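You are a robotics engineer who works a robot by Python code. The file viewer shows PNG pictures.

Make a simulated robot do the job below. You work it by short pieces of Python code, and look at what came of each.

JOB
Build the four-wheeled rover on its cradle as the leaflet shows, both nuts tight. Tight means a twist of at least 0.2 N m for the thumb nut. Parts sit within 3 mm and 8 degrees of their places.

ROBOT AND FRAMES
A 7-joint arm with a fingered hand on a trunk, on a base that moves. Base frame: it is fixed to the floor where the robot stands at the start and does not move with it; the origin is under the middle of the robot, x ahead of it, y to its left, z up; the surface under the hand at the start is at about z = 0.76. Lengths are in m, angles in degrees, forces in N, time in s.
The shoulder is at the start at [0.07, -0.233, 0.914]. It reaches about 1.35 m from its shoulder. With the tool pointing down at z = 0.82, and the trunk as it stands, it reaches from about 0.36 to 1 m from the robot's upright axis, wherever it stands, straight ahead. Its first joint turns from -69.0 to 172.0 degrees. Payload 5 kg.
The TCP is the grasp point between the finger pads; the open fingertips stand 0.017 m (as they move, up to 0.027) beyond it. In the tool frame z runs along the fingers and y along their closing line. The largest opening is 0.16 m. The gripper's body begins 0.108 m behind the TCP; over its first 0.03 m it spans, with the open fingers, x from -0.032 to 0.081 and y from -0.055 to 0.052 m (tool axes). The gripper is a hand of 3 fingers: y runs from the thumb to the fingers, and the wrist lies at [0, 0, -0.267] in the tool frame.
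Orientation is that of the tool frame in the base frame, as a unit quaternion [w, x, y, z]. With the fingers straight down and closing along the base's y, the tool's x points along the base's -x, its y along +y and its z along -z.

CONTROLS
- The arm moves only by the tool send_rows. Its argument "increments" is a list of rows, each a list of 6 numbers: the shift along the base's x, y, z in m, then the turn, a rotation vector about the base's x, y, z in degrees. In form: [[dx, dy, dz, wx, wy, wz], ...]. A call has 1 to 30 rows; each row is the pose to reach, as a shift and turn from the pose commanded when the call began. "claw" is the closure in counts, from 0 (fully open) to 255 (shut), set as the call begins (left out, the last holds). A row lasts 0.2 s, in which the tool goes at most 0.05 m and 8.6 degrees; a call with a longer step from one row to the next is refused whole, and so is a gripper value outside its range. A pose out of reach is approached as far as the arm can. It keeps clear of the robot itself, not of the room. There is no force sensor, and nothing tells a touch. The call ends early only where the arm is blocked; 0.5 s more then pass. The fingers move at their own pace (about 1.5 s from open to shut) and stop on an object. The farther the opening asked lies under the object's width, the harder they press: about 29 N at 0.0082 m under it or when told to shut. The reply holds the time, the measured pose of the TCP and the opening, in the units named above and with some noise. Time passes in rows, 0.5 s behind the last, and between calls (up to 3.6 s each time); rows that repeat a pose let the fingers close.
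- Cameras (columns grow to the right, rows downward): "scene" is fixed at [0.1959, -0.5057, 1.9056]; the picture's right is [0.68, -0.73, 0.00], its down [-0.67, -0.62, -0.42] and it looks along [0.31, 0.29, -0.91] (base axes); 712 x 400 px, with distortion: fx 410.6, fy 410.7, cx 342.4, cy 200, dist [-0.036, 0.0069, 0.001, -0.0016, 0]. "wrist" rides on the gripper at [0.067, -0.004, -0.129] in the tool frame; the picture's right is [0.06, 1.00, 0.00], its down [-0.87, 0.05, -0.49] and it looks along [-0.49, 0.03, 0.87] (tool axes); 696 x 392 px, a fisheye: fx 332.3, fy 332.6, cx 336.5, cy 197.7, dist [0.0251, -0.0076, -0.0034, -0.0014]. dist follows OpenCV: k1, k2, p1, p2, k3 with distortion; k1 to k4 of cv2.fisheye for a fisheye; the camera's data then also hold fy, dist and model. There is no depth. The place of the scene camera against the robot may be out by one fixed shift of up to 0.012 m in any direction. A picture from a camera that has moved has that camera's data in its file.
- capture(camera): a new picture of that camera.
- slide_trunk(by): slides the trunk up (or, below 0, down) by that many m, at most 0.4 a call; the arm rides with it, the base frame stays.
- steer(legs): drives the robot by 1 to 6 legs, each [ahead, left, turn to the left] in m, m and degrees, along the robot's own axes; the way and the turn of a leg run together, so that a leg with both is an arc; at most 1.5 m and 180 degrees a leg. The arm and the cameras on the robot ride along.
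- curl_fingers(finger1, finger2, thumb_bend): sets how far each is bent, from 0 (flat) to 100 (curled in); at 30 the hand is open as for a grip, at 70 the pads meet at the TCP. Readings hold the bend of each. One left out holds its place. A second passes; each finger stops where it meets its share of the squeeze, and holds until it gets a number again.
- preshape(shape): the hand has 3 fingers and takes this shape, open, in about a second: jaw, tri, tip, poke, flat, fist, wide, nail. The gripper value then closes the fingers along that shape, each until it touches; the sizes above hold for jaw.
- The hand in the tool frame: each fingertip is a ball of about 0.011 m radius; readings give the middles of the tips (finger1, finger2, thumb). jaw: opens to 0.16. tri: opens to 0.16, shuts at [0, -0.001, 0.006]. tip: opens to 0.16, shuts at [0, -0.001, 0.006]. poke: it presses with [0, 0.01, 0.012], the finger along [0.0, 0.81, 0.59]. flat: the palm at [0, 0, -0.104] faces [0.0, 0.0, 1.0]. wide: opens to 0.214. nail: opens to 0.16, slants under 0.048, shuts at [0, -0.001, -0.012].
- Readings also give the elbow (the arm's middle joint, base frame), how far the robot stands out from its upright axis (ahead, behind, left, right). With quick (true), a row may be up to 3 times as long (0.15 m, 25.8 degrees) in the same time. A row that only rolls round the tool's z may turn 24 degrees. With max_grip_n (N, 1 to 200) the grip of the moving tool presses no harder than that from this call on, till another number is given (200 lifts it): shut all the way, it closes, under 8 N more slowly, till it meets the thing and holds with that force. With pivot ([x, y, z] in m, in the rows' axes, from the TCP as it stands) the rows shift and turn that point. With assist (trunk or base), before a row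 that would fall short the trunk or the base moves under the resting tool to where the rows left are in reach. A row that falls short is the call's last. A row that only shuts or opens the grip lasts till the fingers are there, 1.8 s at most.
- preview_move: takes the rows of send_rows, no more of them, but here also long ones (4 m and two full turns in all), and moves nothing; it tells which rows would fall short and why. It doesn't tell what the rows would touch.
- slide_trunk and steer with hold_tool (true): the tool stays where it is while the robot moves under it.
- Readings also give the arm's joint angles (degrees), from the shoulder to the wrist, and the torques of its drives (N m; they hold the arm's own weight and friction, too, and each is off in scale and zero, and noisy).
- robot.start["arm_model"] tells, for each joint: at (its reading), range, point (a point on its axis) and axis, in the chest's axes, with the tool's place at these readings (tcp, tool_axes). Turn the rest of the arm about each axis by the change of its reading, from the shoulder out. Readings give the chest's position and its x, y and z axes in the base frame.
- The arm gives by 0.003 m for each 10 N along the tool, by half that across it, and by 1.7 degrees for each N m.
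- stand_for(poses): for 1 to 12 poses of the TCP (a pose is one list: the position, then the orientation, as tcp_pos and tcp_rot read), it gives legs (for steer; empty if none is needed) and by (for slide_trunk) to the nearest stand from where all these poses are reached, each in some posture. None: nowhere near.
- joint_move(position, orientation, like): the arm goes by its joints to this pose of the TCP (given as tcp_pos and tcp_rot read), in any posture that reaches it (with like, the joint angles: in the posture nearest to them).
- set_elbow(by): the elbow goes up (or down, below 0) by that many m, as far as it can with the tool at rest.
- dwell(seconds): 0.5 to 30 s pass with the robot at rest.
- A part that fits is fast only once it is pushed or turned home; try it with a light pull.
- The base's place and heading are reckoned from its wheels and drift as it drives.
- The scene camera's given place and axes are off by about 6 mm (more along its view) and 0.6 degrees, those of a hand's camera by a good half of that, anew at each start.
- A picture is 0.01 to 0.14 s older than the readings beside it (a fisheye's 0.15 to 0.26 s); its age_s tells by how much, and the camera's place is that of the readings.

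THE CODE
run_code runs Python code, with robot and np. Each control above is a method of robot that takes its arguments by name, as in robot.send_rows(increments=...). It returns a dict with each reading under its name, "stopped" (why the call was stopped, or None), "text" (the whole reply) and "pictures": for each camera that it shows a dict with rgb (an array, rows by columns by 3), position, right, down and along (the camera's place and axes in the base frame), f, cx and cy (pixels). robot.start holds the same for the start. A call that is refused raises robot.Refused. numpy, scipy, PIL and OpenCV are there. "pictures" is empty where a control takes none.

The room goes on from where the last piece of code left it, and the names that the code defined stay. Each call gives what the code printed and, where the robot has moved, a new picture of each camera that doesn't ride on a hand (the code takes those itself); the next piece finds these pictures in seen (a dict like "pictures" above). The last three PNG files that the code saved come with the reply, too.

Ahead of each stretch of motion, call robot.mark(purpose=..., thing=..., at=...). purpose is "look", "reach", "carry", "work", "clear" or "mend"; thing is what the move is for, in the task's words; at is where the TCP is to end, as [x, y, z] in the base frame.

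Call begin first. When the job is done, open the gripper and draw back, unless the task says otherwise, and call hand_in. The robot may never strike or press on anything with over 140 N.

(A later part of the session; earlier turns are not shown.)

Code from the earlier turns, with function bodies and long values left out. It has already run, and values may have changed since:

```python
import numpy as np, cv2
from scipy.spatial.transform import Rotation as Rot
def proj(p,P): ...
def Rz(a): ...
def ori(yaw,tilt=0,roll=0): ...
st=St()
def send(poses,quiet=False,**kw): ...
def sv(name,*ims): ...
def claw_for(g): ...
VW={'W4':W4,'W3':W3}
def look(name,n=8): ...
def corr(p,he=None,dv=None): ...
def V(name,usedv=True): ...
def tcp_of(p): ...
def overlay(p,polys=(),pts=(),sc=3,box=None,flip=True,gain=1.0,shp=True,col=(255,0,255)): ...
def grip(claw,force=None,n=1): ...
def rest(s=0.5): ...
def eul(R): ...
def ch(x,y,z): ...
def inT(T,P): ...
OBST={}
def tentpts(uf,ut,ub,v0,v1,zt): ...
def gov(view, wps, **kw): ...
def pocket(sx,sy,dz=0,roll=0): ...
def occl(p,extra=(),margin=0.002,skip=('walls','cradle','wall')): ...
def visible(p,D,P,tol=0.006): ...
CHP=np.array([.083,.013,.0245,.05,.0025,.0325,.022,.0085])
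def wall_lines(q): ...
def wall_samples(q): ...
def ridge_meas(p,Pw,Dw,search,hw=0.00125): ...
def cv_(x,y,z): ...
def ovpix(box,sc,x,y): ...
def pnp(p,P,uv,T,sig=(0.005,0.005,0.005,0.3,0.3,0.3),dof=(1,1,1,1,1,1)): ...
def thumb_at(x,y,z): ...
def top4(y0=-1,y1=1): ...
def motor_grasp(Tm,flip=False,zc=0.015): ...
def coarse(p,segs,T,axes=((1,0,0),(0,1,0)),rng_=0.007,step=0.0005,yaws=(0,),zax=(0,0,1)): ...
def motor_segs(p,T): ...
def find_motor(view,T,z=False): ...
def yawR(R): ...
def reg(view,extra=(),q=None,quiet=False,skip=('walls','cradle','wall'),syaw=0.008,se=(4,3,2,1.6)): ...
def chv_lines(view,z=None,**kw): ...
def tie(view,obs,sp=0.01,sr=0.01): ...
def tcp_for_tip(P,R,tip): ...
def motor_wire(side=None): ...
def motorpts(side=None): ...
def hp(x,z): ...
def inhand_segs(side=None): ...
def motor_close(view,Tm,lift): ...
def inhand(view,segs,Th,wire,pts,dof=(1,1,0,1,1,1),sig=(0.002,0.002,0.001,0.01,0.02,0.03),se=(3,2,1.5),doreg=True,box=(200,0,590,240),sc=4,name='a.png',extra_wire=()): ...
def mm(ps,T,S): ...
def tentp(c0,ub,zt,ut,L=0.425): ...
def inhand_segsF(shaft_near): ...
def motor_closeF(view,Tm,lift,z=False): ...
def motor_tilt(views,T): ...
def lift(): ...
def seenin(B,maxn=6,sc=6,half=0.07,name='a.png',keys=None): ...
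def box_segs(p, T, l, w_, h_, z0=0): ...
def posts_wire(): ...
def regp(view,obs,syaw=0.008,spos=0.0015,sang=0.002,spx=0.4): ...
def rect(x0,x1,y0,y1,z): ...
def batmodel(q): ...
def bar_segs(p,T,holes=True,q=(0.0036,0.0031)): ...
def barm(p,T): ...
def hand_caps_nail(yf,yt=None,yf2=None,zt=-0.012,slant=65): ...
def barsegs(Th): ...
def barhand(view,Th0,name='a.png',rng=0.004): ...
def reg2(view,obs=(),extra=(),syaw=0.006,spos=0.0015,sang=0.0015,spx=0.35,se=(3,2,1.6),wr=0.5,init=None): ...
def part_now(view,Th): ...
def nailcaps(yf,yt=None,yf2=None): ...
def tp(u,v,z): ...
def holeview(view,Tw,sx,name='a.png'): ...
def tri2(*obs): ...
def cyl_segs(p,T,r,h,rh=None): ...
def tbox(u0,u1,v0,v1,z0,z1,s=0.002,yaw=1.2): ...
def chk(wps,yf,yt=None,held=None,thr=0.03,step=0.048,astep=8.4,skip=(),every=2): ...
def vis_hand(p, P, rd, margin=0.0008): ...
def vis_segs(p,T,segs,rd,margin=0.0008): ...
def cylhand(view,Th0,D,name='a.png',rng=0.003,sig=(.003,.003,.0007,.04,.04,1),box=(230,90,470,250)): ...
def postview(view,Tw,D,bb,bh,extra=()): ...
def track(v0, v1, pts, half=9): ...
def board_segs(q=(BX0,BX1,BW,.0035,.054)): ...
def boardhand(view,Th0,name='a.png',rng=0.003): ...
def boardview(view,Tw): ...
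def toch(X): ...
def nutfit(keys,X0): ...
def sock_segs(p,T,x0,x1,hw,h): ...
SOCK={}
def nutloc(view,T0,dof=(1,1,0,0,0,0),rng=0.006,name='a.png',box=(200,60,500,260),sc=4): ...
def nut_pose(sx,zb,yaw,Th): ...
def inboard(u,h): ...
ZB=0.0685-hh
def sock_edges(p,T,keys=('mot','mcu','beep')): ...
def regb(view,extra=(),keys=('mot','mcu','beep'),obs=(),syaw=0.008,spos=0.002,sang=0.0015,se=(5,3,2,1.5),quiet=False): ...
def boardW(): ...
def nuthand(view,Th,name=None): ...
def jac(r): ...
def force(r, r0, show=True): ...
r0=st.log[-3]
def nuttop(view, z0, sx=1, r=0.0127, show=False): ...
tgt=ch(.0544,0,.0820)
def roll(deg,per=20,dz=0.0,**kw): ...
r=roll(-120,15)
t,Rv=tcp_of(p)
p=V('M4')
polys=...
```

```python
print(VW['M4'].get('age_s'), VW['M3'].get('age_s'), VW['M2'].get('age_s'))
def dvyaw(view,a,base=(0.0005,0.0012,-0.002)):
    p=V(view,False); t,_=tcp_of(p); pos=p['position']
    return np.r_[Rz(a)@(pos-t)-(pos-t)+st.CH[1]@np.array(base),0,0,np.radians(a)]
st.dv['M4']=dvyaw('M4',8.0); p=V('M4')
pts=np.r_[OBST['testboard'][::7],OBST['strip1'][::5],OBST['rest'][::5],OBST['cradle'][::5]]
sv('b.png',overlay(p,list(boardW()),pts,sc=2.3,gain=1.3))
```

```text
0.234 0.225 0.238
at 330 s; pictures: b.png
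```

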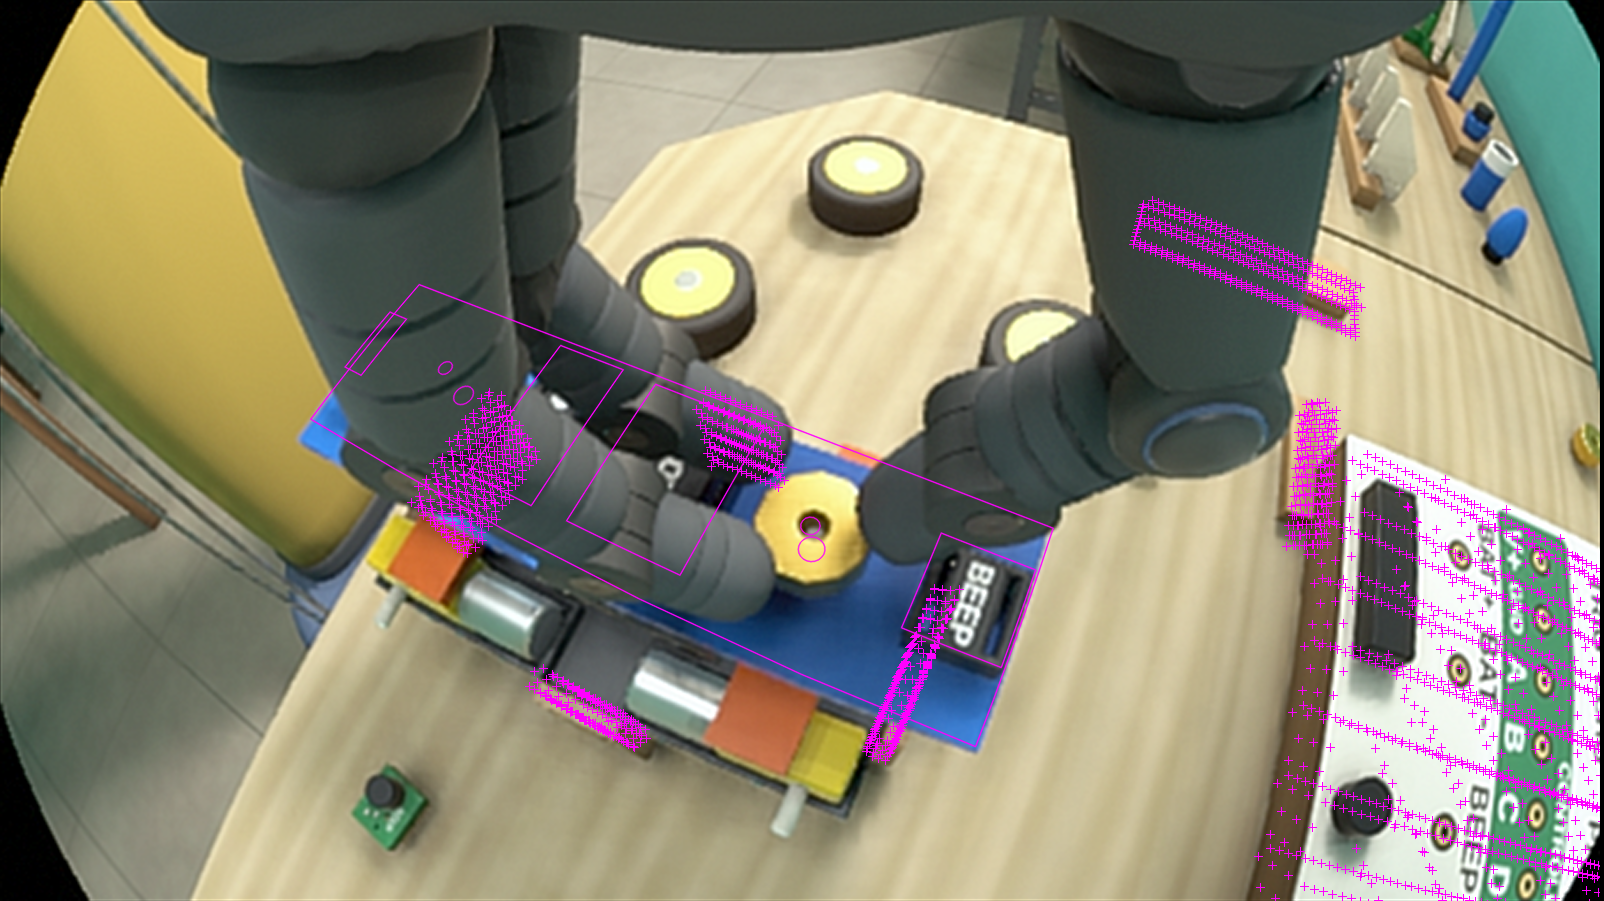

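```python
def regy(view,yaws=(0,2,4,6,8,10),keys=('mot','mcu','beep'),extra=()):
    P0=VW.setdefault(view+'_raw',dict(VW[view])); best=None
    for a in yaws:
        q=dict(P0); t,_=tcp_of(corr(P0)); R_=Rz(a)
        q['position']=t+R_@(P0['position']-t)
        for k in('right','down','along'): q[k]=R_@P0[k]
        VW[view]=q; regb(view,extra,keys,syaw=0.02,spos=0.003,quiet=True,se=(6,4,2,1.5))
        n=len(st.regpts)
        if best is None or n>best[0]: best=(n,a,q)
    VW[view]=best[2]; print(' lag yaw',best[1]); regb(view,extra,keys,syaw=0.02,spos=0.003,se=(6,4,2,1.5))
    t,Rv=tcp_of(V(view)); print(' tcp in chassis',np.round(st.CH[1].T@(t-st.CH[0])*1000,1))
regy('M4'); nuttop('M4',0.0745,show=True)
sv('b.png',overlay(V('M4'),list(boardW()),[],sc=4,gain=1.5,box=(220,20,580,250)))
```

```text
lag yaw 2
 regb M4 n 180 / 201 med 0.26 dv [ 0.6 -0.  -2. ] [ 0.01 -0.02  0.02  4.01]
 tcp in chassis [55.   2.8 83.7]
M4 centre [55.9  0.6 74.5] r [12.4   3.36] n 98 on stud axis: top z 74.3 miss [1.6 0.7]
at 330 s; pictures: a.png, b.png
```

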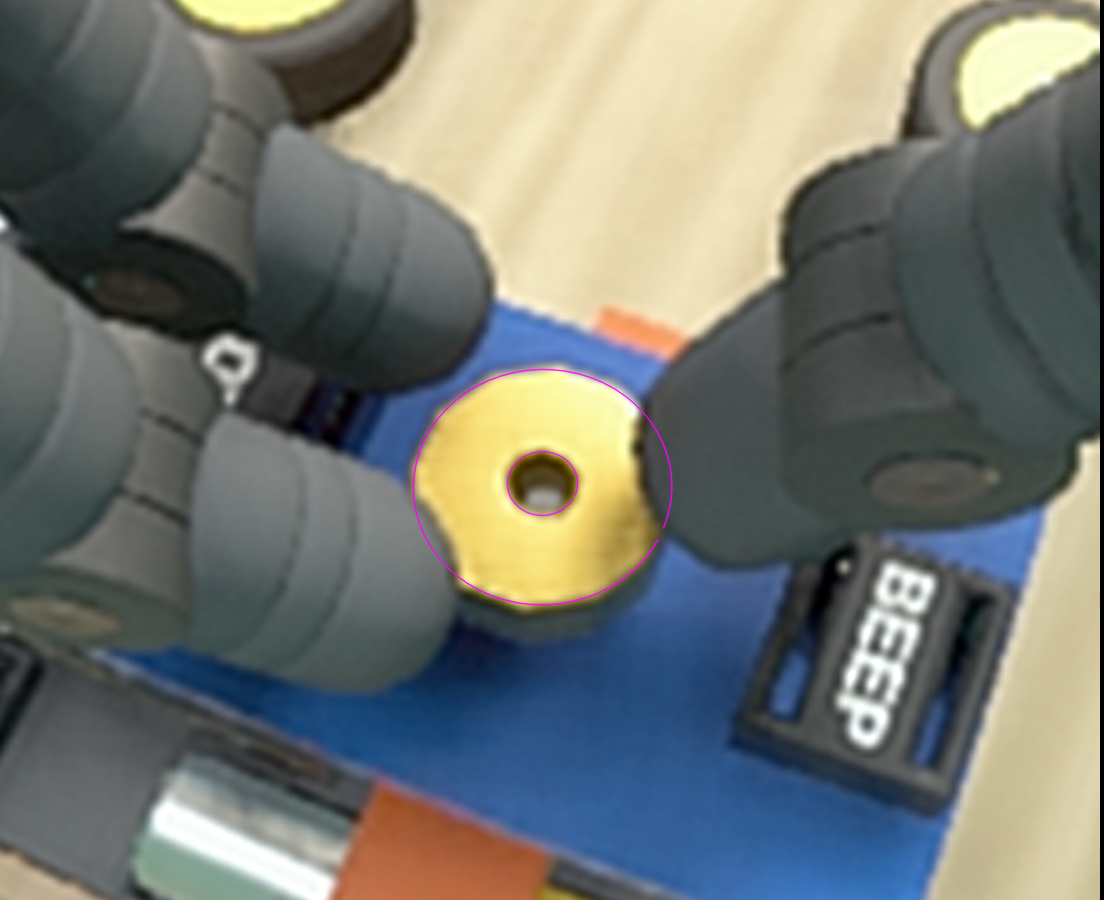

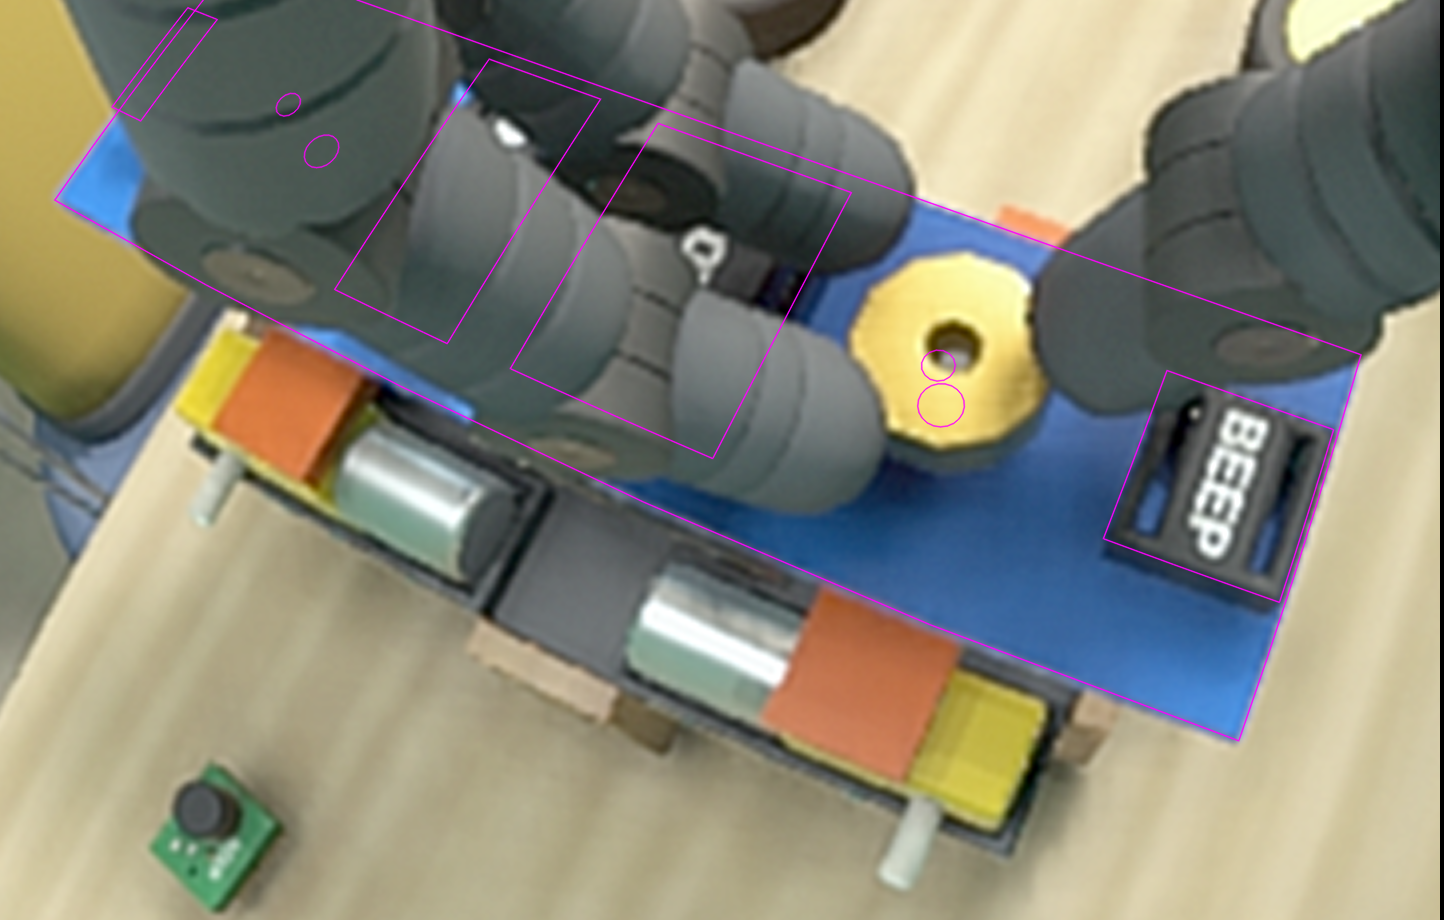

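```python
p1=st.p+cv_(0.0,-1.5,-1.2) if np.linalg.norm(cv_(1,0,0))<0.01 else None
def rollposes(deg,per=20,shift=(0,0,0)):
    out=[];p_=st.p+np.array(shift);done=0
    ax=-st.R[:,2]
    if np.linalg.norm(shift)>0:
        done=8*np.sign(deg); out.append((p_,Rot.from_rotvec(ax*np.radians(done)).as_matrix()@st.R))
    n=int(np.ceil(abs(deg-done)/per))
    out+=[(p_,Rot.from_rotvec(ax*np.radians(done+(deg-done)*i/n)).as_matrix()@st.R) for i in range(1,n+1)]
    return out
r=send(rollposes(-195,16,cv_(0,-1.5,-1.2))); print(r['joint torques'],r['joint angles'],r['fingertips'])
r=rest(); print(r['joint torques'])
look('M5'); regy('M5',(0,2)); nuttop('M5',0.073,show=True)
sv('b.png',overlay(V('M5'),list(boardW()),[],sc=2.3,gain=1.3))
```

```text
t 333.5 tcp [0.4045, -0.0291, 0.8857] err mm [-0.6 -2.1  1.7] deg [ 0.2 -0.2 -0.3] gap 0.0165 stopped None
[39.04, 3.3, 16.61, 6.45, -0.66, -0.88, 0.59] [70.3, 34.9, -102.0, 110.3, -73.0, -23.4, 166.1] [[0.0152, 0.0158, 0.0053], [-0.0153, 0.0158, 0.0054], [0.0003, -0.0182, 0.004]]
[38.82, 3.1, 15.76, 6.71, -0.85, -0.82, 0.62]
 lag yaw 0
 regb M5 n 262 / 304 med 0.25 dv [-0.4  0.8 -2.3] [ 0.01 -0.    0.    0.65]
 tcp in chassis [52.4 -0.6 81.9]
M5 centre [54.7  0.6 73. ] r [12.56  3.49] n 74 on stud axis: top z 71.7 miss [0.4 0.1]
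at 334 s; pictures: scene, a.png, b.png
```

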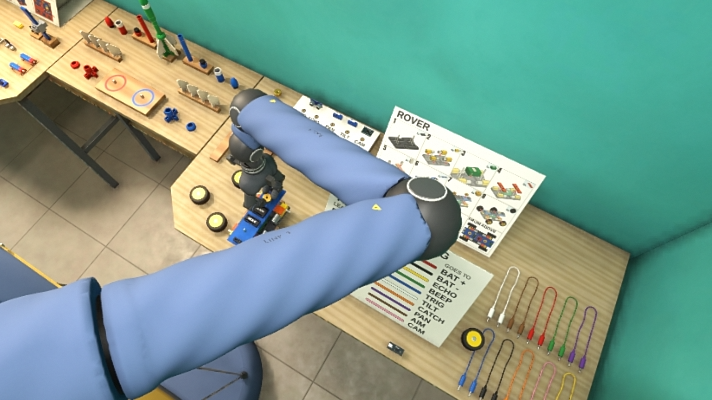

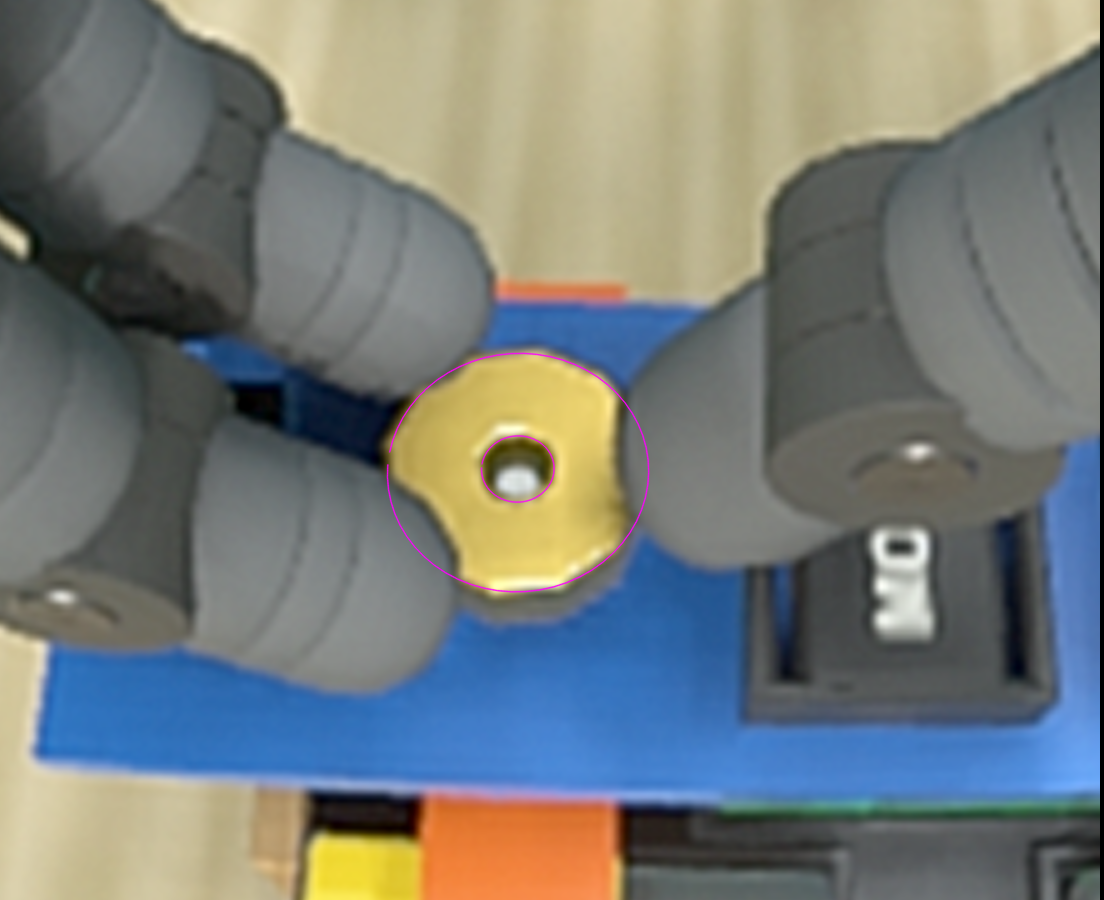

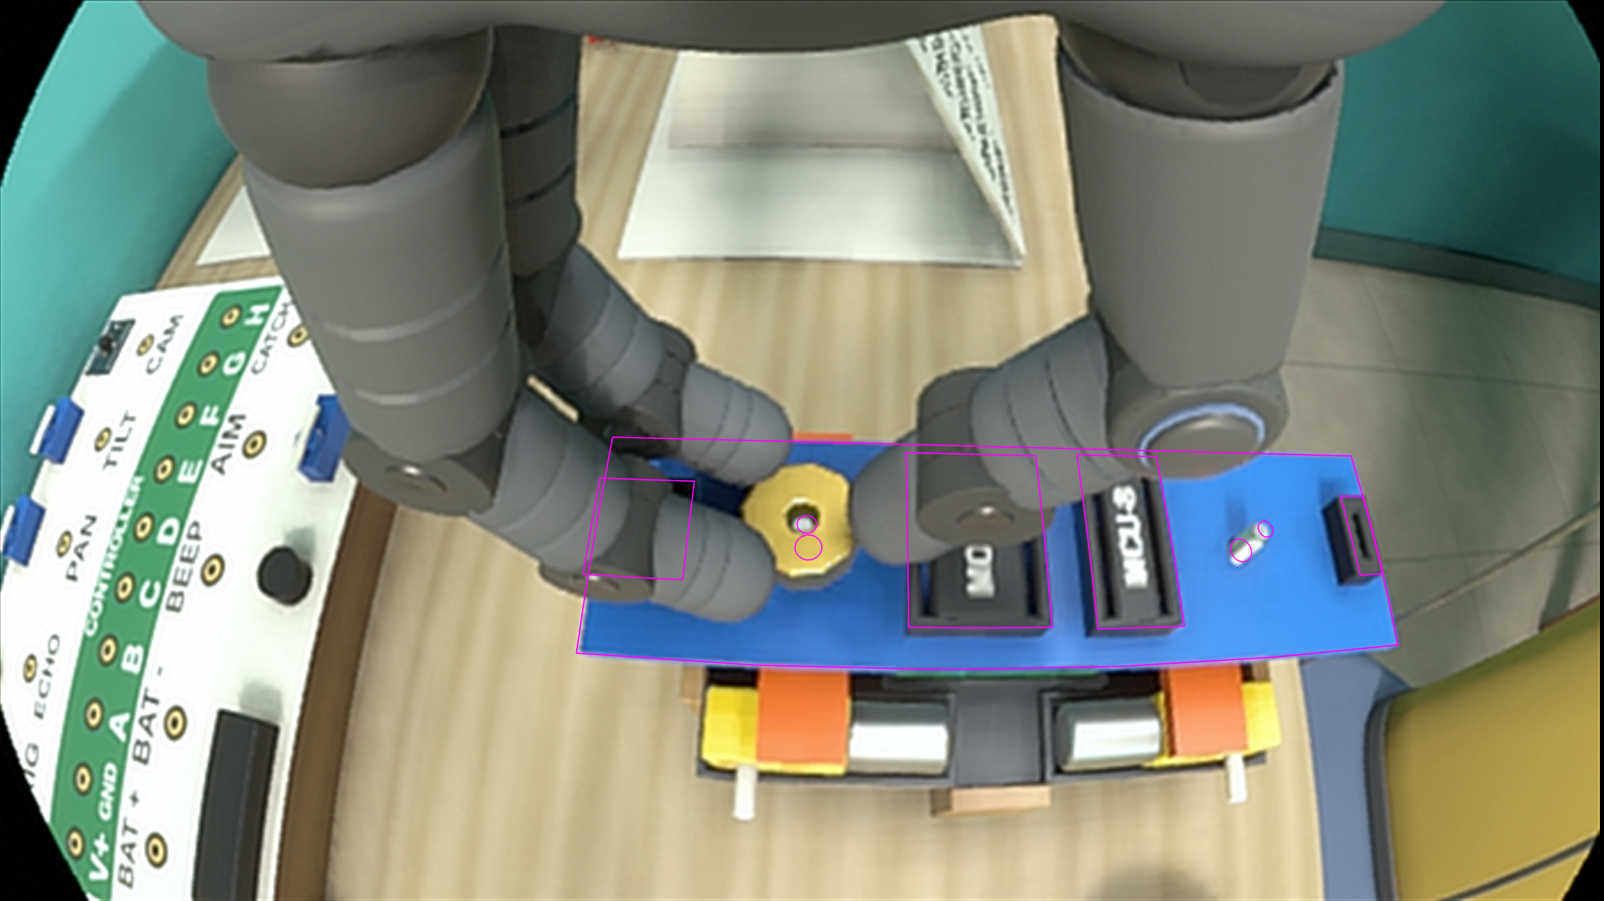

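```python
def boxdist(X,q):
    d=np.maximum(np.maximum(np.array([q[0],-q[2],0])-X,X-np.array([q[1],q[2],ZB+.0085])),0); return np.linalg.norm(d)
def nutgrip_clear(sx,yaw,zt,top=0.0709,opening=0.0):
    a=np.radians(yaw-12.57); ex=-np.array([np.cos(a),np.sin(a)]); ey=np.array([-np.sin(a),np.cos(a)]); out=[]
    for x,s,z,rr in ((.015,1,.0055,.011),(-.015,1,.0055,.011),(0,-1,.004,.0117)):
        h=max(zt-z-top,0); R_=.0127+np.sqrt(max((rr-.0012)**2-h*h,1e-8)); y=s*(np.sqrt(max(R_**2-x*x,1e-6))+opening)
        X=np.r_[np.array([sx*.0543,0])+x*ex+y*ey,zt-z]
        out.append(min(min(boxdist(X,q) for q in SOCK.values()),X[2]-ZB)-rr)
    return min(out)
for sx in(1,-1):
    row=[]
    for yaw in range(-80,261,10):
        zs=[z for z in np.arange(0.074,0.083,0.0005) if nutgrip_clear(sx,yaw,z)>0.0005]
        row.append((yaw,round(zs[0]*1000,1)))
    print(sx,row)
```

```text
1 [(-80, np.float64(80.5)), (-70, np.float64(80.5)), (-60, np.float64(80.0)), (-50, np.float64(80.0)), (-40, np.float64(80.5)), (-30, np.float64(80.5)), (-20, np.float64(80.0)), (-10, np.float64(79.5)), (0, np.float64(78.0)), (10, np.float64(77.5)), (20, np.float64(79.5)), (30, np.float64(80.5)), (40, np.float64(81.0)), (50, np.float64(81.0)), (60, np.float64(81.0)), (70, np.float64(81.0)), (80, np.float64(81.0)), (90, np.float64(80.5)), (100, np.float64(79.5)), (110, np.float64(80.0)), (120, np.float64(80.5)), (130, np.float64(81.0)), (140, np.float64(81.0)), (150, np.float64(81.0)), (160, np.float64(81.0)), (170, np.float64(81.0)), (180, np.float64(80.0)), (190, np.float64(79.0)), (200, np.float64(76.5)), (210, np.float64(79.0)), (220, np.float64(80.0)), (230, np.float64(80.5)), (240, np.float64(80.5)), (250, np.float64(80.0)), (260, np.float64(80.0))]
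-1 [(-80, np.float64(79.0)), (-70, np.float64(79.5)), (-60, np.float64(80.5)), (-50, np.float64(80.5)), (-40, np.float64(81.0)), (-30, np.float64(81.0)), (-20, np.float64(81.0)), (-10, np.float64(80.5)), (0, np.float64(79.5)), (10, np.float64(78.0)), (20, np.float64(74.0)), (30, np.float64(74.5)), (40, np.float64(77.0)), (50, np.float64(78.0)), (60, np.float64(78.5)), (70, np.float64(79.5)), (80, np.float64(80.0)), (90, np.float64(80.0)), (100, np.float64(80.0)), (110, np.float64(80.0)), (120, np.float64(80.0)), (130, np.float64(79.5)), (140, np.float64(79.0)), (150, np.float64(78.5)), (160, np.float64(78.0)), (170, np.float64(76.0)), (180, np.float64(74.0)), (190, np.float64(76.0)), (200, np.float64(79.0)), (210, np.float64(80.0)), (220, np.float64(80.5)), (230, np.float64(81.0)), (240, np.float64(81.0)), (250, np.float64(81.0)), (260, np.float64(80.5))]
at 334 s; pictures: none, as the robot has not moved
```

```python
for v in('M3','M4','M5'):
    t,_=tcp_of(V(v)); print(v,'cmd',np.round(st.CH[1].T@(VW[v]['cmd_p']-st.CH[0])*1000,1),'true',np.round(st.CH[1].T@(t-st.CH[0])*1000,1))
e3=tcp_of(V('M3'))[0]-VW['M3']['cmd_p']
tgt=ch(.0546,0.0002,.0816)-e3
robot.mark(purpose='reach',thing='thumb nut on the rear stud, next stroke',at=list(map(float,tgt)))
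up=np.array([tgt[0],tgt[1],st.p[2]+0.004]); ax=-st.R[:,2]; Rr=lambda a:Rot.from_rotvec(ax*np.radians(a)).as_matrix()@st.R
P_=[(up,Rr(0)),(up,Rr(7))]+[(up,Rr(7+23*i)) for i in range(1,13)]+[((up+tgt)/2,Rr(290)),(tgt,Rr(292)),(tgt,Rr(292))]
r=send(P_,claw=claw_for(0.030)); rfree=r; print(r['joint torques'],r['joint angles'])
look('M6'); regy('M6',(0,-2)); nuttop('M6',0.072,show=True)
```

```text
M3 cmd [51.8  1.2 84.6] true [53.9  2.  82.1]
M4 cmd [52.3 -0.8 84.5] true [55.   2.8 83.7]
M5 cmd [52.3 -2.3 83.3] true [52.4 -0.6 81.9]
t 337.9 tcp [0.4058, -0.0255, 0.8844] err mm [ 0.9 -0.2 -0.4] deg [-0.2 -0.1 -0.2] gap 0.0294 stopped None
[44.44, -1.97, 16.38, 6.15, -0.23, -0.55, 0.64] [89.0, 26.5, -129.4, 111.8, -52.7, -14.7, -118.9]
 lag yaw -2
 regb M6 n 377 / 407 med 0.18 dv [ 1.8  0.3 -1.8] [ 0.01 -0.    0.02  2.61]
 tcp in chassis [53.8  1.3 81.9]
M6 centre [55.1  0.7 72. ] r [12.54  3.45] n 106 on stud axis: top z 69.7 miss [-0.1  0.2]
at 338 s; pictures: scene, a.png
```

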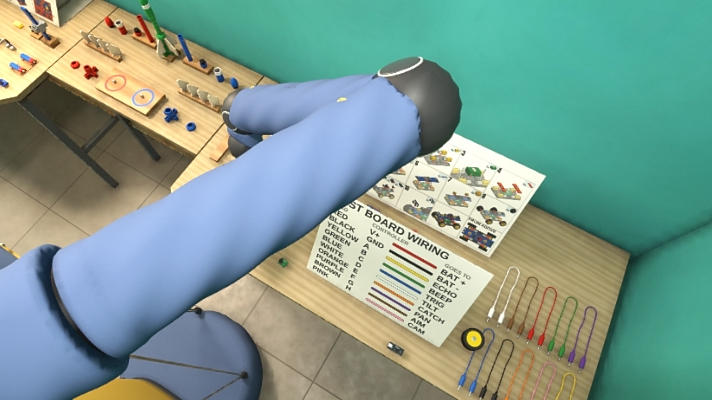

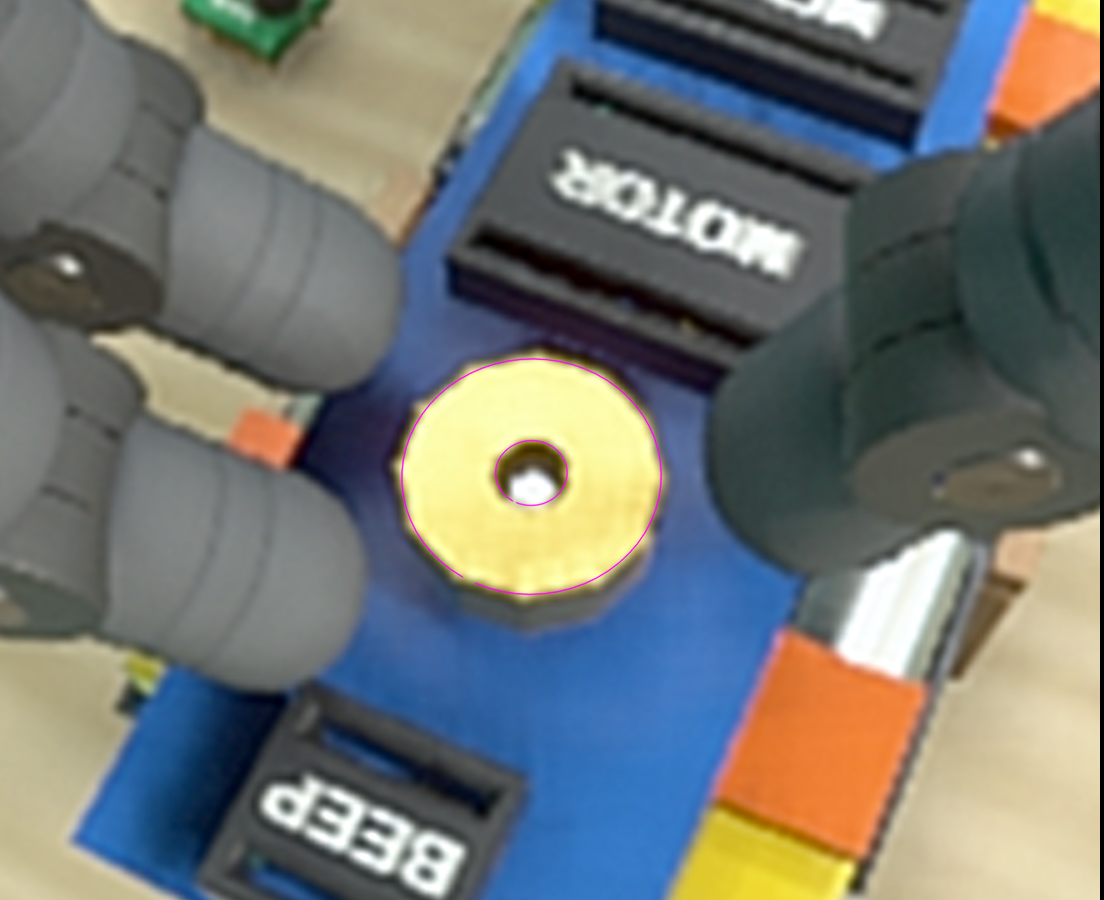

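```python
robot.mark(purpose='work',thing='tighten the thumb nut on the rear stud',at=list(map(float,ch(.0546,0,.081))))
q=st.p+cv_(0.8,-0.9,-0.6)
r=send([(q,st.R.copy())]*2+[],claw=claw_for(0.004),max_grip_n=15); print(r['fingertips'],r['joint torques'])
r=send(rollposes(-130,14,cv_(0,-0.8,-2.0))); print(r['joint torques'],r['joint angles'],r['fingertips'])
look('M7'); regy('M7'); nuttop('M7',0.071,show=True)
```

```text
t 338.8 tcp [0.4068, -0.0266, 0.8849] err mm [ 0.9 -0.6  0.7] deg [-0.2 -0.1 -0.2] gap 0.0161 stopped None
[[0.0153, 0.018, 0.0071], [-0.0143, 0.0158, 0.0057], [-0.0004, -0.023, 0.0051]] [43.91, -2.78, 16.61, 6.34, 0.13, -0.36, 0.55]
t 341.5 tcp [0.4072, -0.0273, 0.8842] err mm [ 1.1 -0.5  2. ] deg [ 0.3 -0.1 -0.2] gap 0.016 stopped None
[38.48, -2.42, 16.09, 8.49, -0.46, 0.31, 0.63] [77.5, 33.0, -112.1, 110.6, -65.6, -19.9, 5.6] [[0.0151, 0.0152, 0.0062], [-0.0149, 0.0149, 0.0053], [0.0001, -0.0211, 0.0038]]
 lag yaw 0
 regb M7 n 291 / 316 med 0.19 dv [-1.   1.5 -1.3] [-0.01 -0.03  0.01  1.76]
 tcp in chassis [54.9  0.7 81. ]
M7 centre [54.1  1.7 71. ] r [12.66  3.46] n 93 on stud axis: top z 74.4 miss [-0.5  0.1]
at 341 s; pictures: scene, a.png
```

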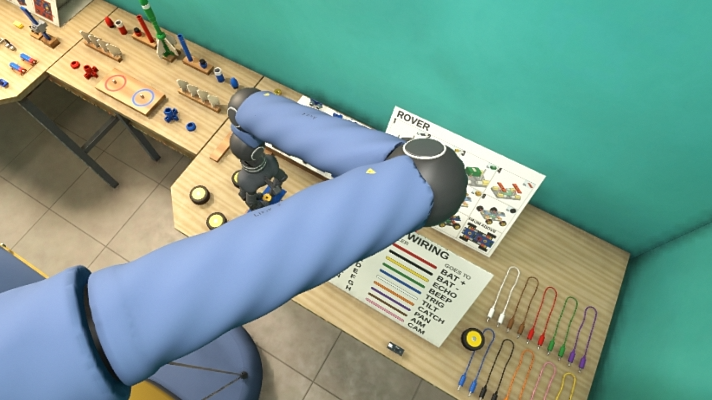

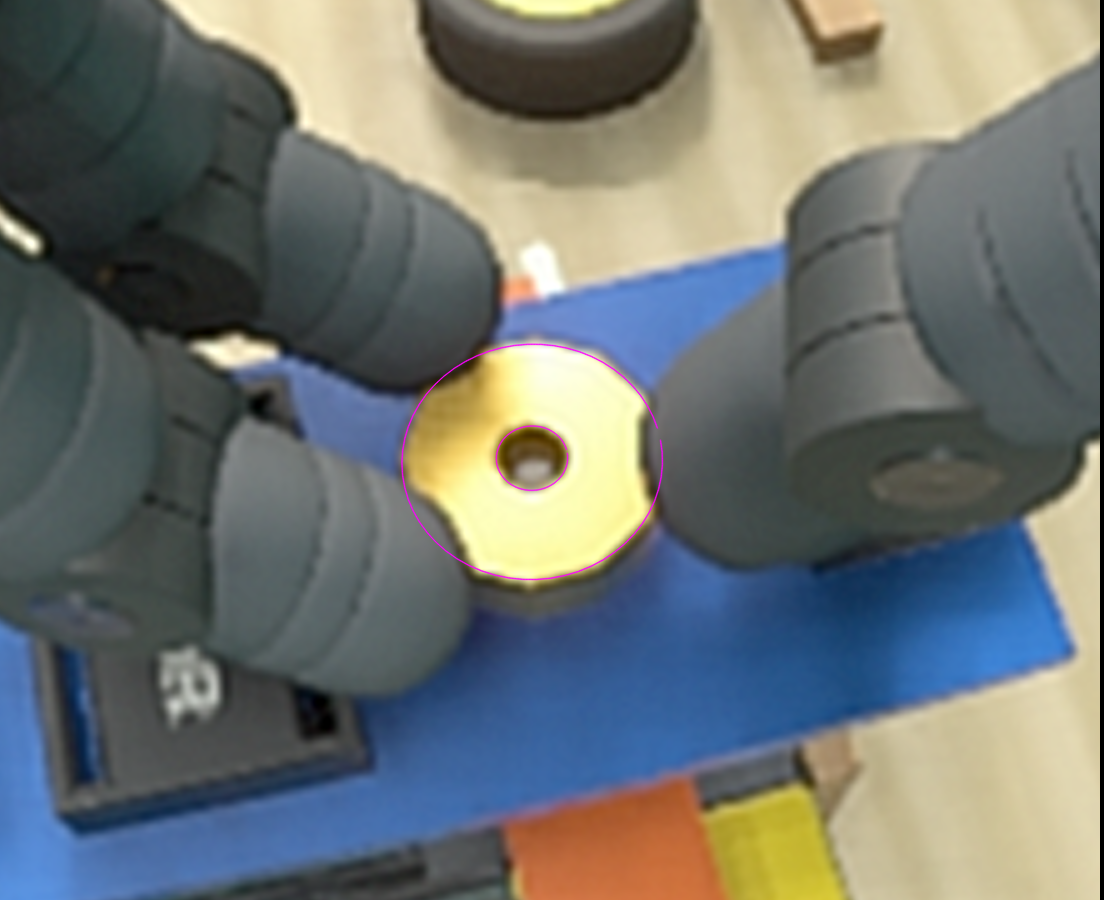

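```python
print(yawR(st.R))
r=send(rollposes(-162,16)); print(r['joint torques'],r['joint angles'],r['fingertips'])
look('M8'); regy('M8'); nuttop('M8',0.072,show=True)
```

```text
82.82582628725804
t 344.1 tcp [0.4071, -0.0289, 0.8833] err mm [ 1.  -2.1  1.1] deg [ 0.2  0.1 -0.3] gap 0.0146 stopped None
[38.94, 1.02, 17.15, 7.4, -0.26, -0.65, 0.56] [69.1, 35.1, -100.3, 109.9, -74.2, -23.6, 165.3] [[0.0151, 0.0152, 0.0062], [-0.0148, 0.014, 0.0045], [-0.0003, -0.0174, 0.0037]]
 lag yaw 4
 regb M8 n 324 / 340 med 0.24 dv [-1.4  0.4 -0.9] [ 0.   -0.   -0.    0.16]
 tcp in chassis [54.1 -1.8 80.7]
M8 centre [55.2 -0.7 72. ] r [12.63  3.58] n 73 on stud axis: top z 73.8 miss [0.8 0.1]
at 344 s; pictures: scene, a.png
```

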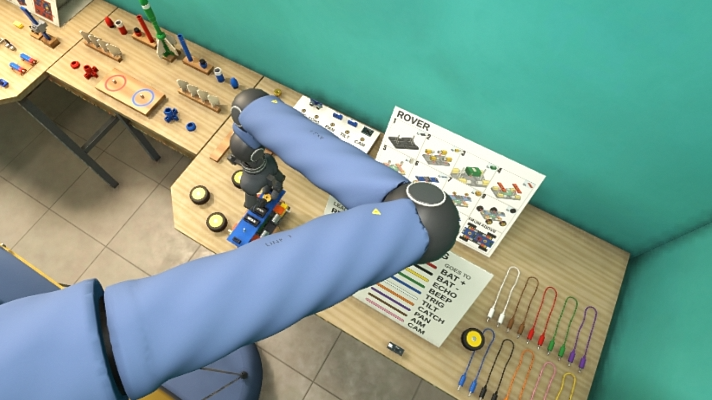

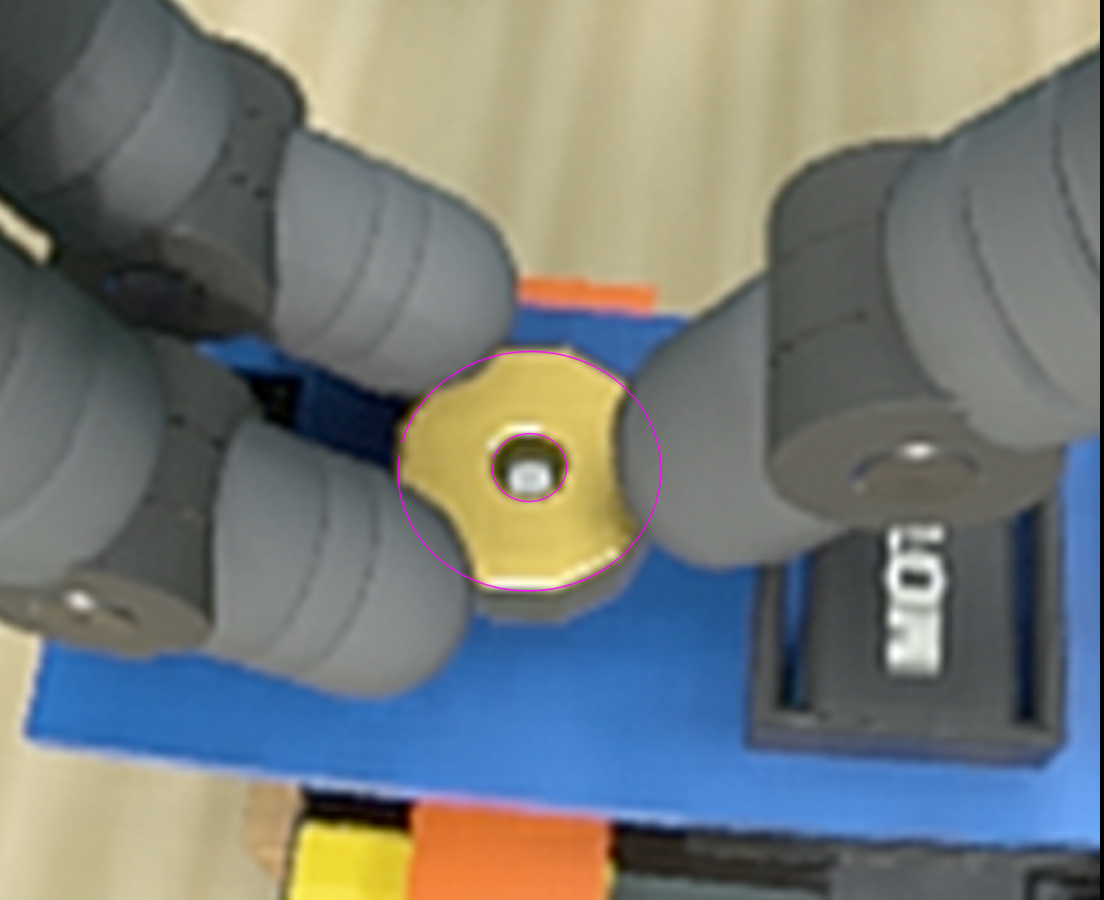

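```python
ims=[]
for v,z in (('M3',.075),('M4',.0745),('M5',.073),('M6',.073),('M7',.073),('M8',.072)):
    c,d=nuttop(v,z); p=V(v); u=proj(p,ch(*c)); 
    im=overlay(p,[],[],sc=8,box=(u[0]-33,u[1]-33,u[0]+33,u[1]+33),gain=1.0)
    ims.append(cv2.putText(np.ascontiguousarray(im[:527,:527]),v,(5,25),0,0.9,(255,0,255),2))
sv('a.png',np.vstack([np.hstack(ims[:3]),np.hstack(ims[3:])]))
```

```text
M3 centre [54.7 -1.  75. ] r [12.32  3.4 ] n 108 on stud axis: top z 76.1 miss [ 0.8 -0.6]
M4 centre [55.9  0.6 74.5] r [12.4   3.36] n 98 on stud axis: top z 74.3 miss [1.6 0.7]
M5 centre [54.7  0.6 73. ] r [12.56  3.49] n 74 on stud axis: top z 71.7 miss [0.4 0.1]
M6 centre [55.6  0.9 73. ] r [12.44  3.46] n 103 on stud axis: top z 69.7 miss [-0.1  0.2]
M7 centre [53.9  0.7 73. ] r [12.49  3.41] n 93 on stud axis: top z 74.4 miss [-0.5  0.1]
M8 centre [55.2 -0.7 72. ] r [12.63  3.58] n 73 on stud axis: top z 73.8 miss [0.8 0.1]
at 344 s; pictures: a.png
```

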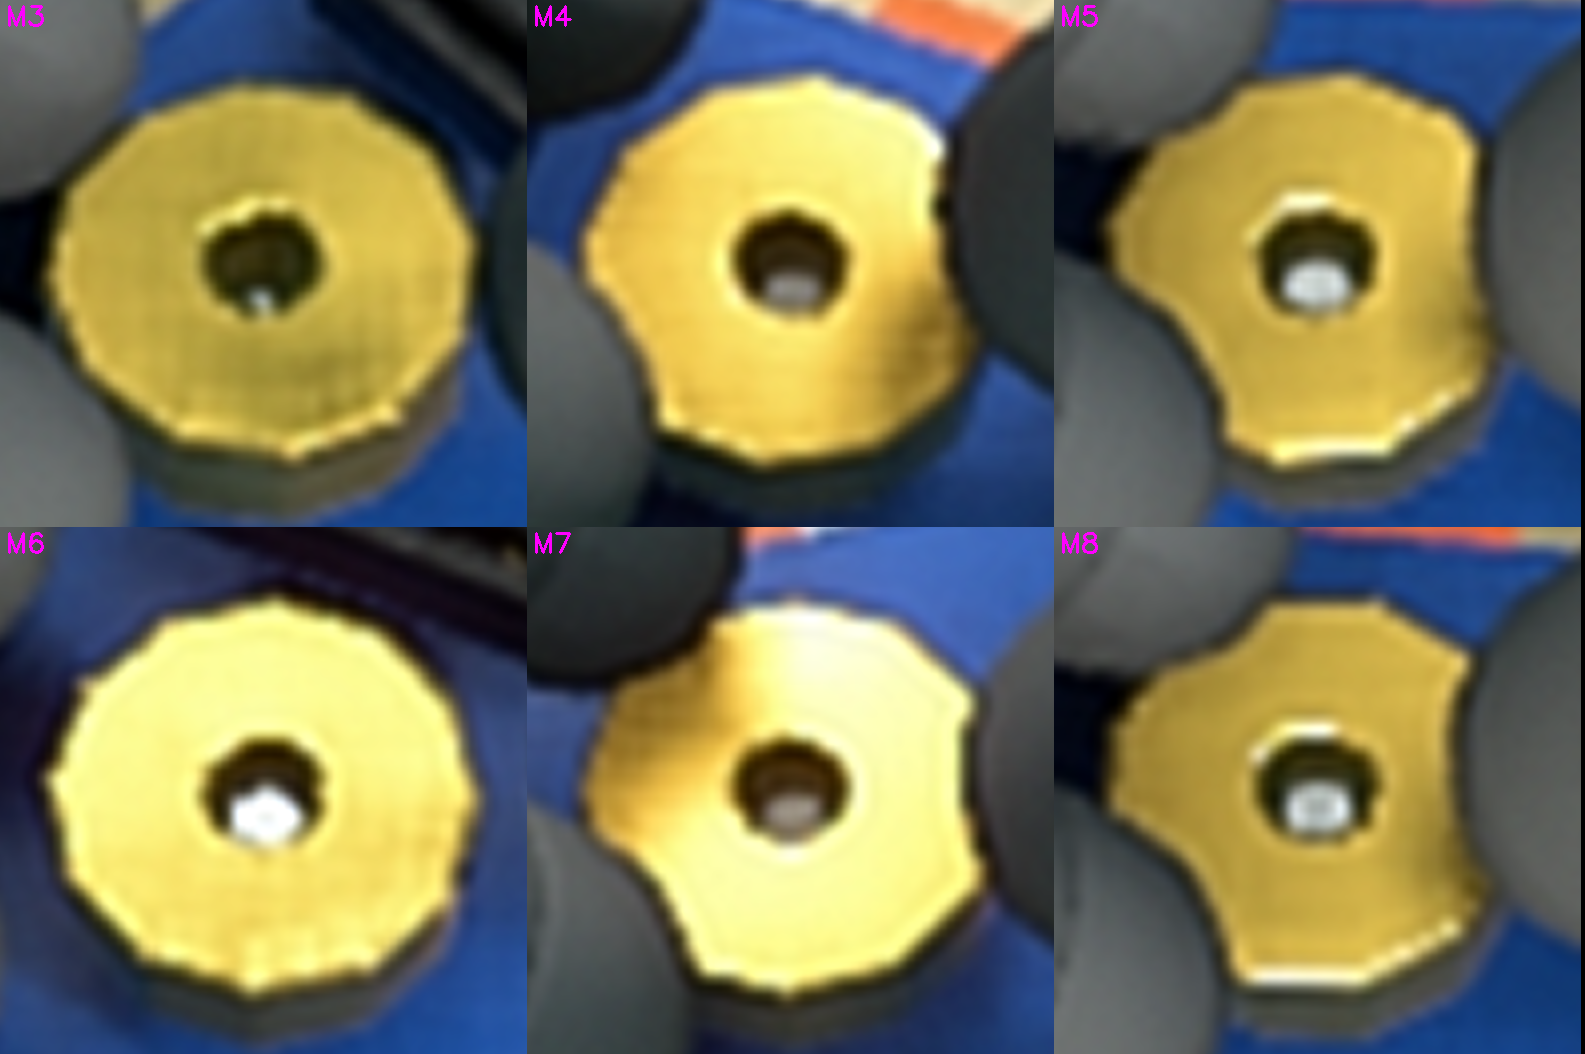

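```python
for v in('M6','M7','M8'):
    t,_=tcp_of(V(v)); print(v,'cmd',np.round(st.CH[1].T@(VW[v]['cmd_p']-st.CH[0])*1000,1),'true',np.round(st.CH[1].T@(t-st.CH[0])*1000,1))
pG=VW['M6']['cmd_p']+cv_(0.8,-0.9,-0.8)   # gripping place (command)
def windback(pG,deg,thing):
    robot.mark(purpose='reach',thing=thing+', next stroke',at=list(map(float,pG)))
    up=pG+[0,0,0.003]; ax=-st.R[:,2]; Rr=lambda a:Rot.from_rotvec(ax*np.radians(a)).as_matrix()@st.R
    n=int(np.ceil((deg-14)/23.5))
    P_=[(up,Rr(0)),(up,Rr(7))]+[(up,Rr(7+(deg-14)*i/n)) for i in range(1,n+1)]+[(pG,Rr(deg))]
    return send(P_,claw=claw_for(0.029))
def stroke(pG,parts,thing,force_=15,press=(0,-0.3,-2.0),lim=0.76):
    robot.mark(purpose='work',thing='tighten the '+thing,at=list(map(float,pG)))
    send([(pG,st.R.copy())],claw=claw_for(0.004),max_grip_n=force_,quiet=True)
    for i,d in enumerate(parts):
        r=send(rollposes(-d,18,cv_(*press) if i==0 else (0,0,0))); print('  yaw',round(yawR(st.R)),'J7',r['joint angles'][6],'torque',r['joint torques'][6],r['fingertips'])
        if r['joint torques'][6]>lim or r['stopped']: return True
    return False
windback(pG,330,'thumb nut on the rear stud')
done=stroke(pG,(165,165),'thumb nut on the rear stud')
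look('M9'); regy('M9'); nuttop('M9',0.071,show=True)
```

```text
M6 cmd [52.5 -0.6 84.1] true [53.8  1.3 81.9]
M7 cmd [53.3 -2.3 81.5] true [54.9  0.7 81. ]
M8 cmd [53.3 -2.3 81.5] true [54.1 -1.8 80.7]
t 348.2 tcp [0.4066, -0.028, 0.8858] err mm [ 0.7 -2.   1.8] deg [ 0.1 -0.   0. ] gap 0.029 stopped None
t 351.6 tcp [0.4087, -0.0243, 0.8851] err mm [2.7 2.  3.1] deg [0.4 0.  0.2] gap 0.0126 stopped None
  yaw 86 J7 2.5 torque 0.6 [[0.015, 0.0163, 0.0061], [-0.0152, 0.0143, 0.0067], [0.0002, -0.0192, 0.0048]]
t 354.0 tcp [0.4049, -0.0267, 0.8845] err mm [-1.1 -0.4  2.5] deg [ 0.3 -0.   0.2] gap 0.012 stopped None
  yaw -79 J7 165.2 torque 0.58 [[0.015, 0.0163, 0.0061], [-0.0146, 0.0153, 0.0062], [-0.0004, -0.0177, 0.0053]]
 lag yaw 6
 regb M9 n 308 / 346 med 0.26 dv [ 1.4  2.9 -1.5] [ 0.02 -0.04 -0.02 -2.72]
 tcp in chassis [53.1 -1.7 81.4]
M9 centre [55.  0. 71.] r [12.66  3.52] n 76 on stud axis: top z 71.2 miss [0.7 0.1]
at 354 s; pictures: scene, a.png
```

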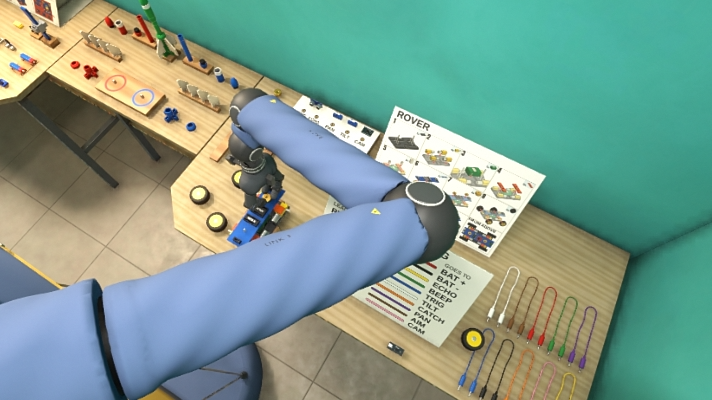

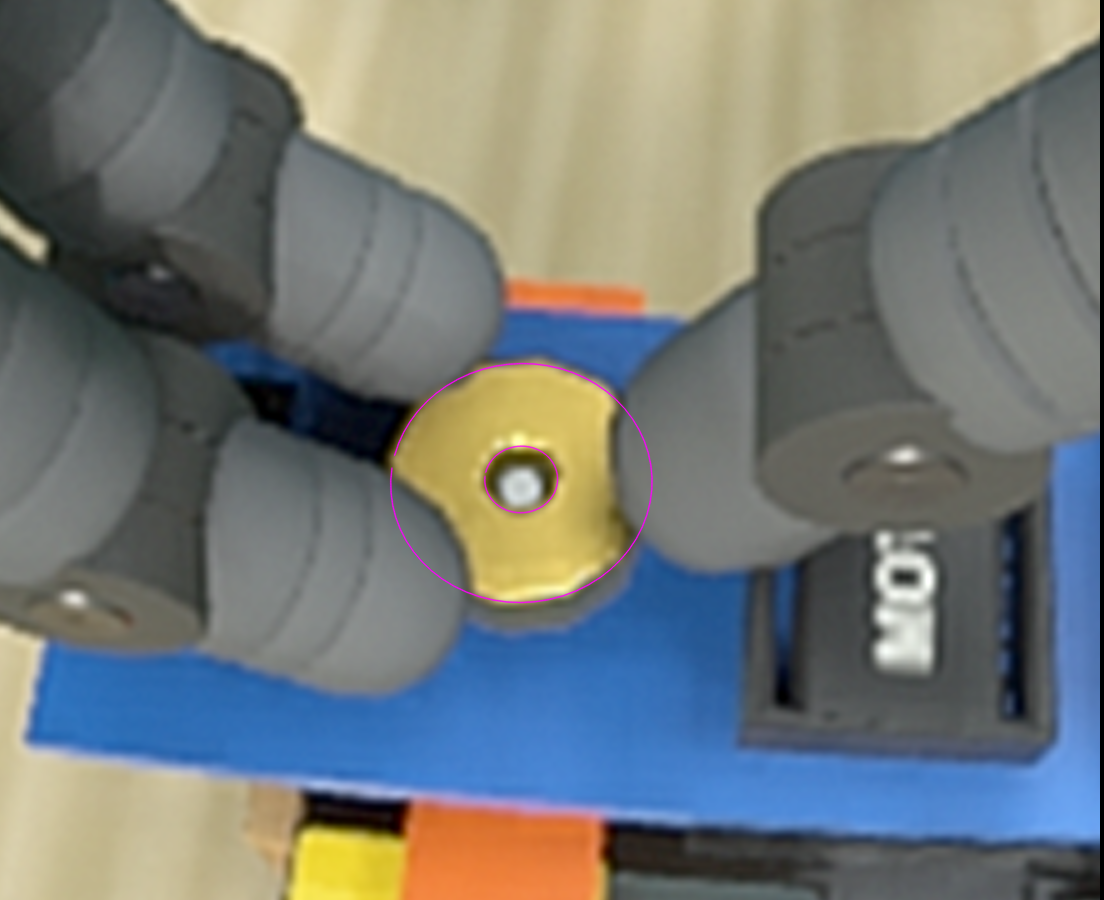

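```python
def borezoom(vs,sx=1):
    ims=[]
    for v,z in vs:
        c,d=nuttop(v,z,sx); p=V(v); u=proj(p,ch(*c)); 
        im=overlay(p,[],[],sc=8,box=(u[0]-33,u[1]-33,u[0]+33,u[1]+33),gain=1.0)
        ims.append(cv2.putText(np.ascontiguousarray(im[:527,:527]),v,(5,25),0,0.9,(255,0,255),2))
    while len(ims)%3: ims.append(0*ims[0])
    sv('a.png',np.vstack([np.hstack(ims[i:i+3]) for i in range(0,len(ims),3)]))
borezoom((('M5',.073),('M8',.072),('M9',.071)))
```

```text
M5 centre [54.7  0.6 73. ] r [12.56  3.49] n 74 on stud axis: top z 71.7 miss [0.4 0.1]
M8 centre [55.2 -0.7 72. ] r [12.63  3.58] n 73 on stud axis: top z 73.8 miss [0.8 0.1]
M9 centre [55.  0. 71.] r [12.66  3.52] n 76 on stud axis: top z 71.2 miss [0.7 0.1]
at 354 s; pictures: a.png
```

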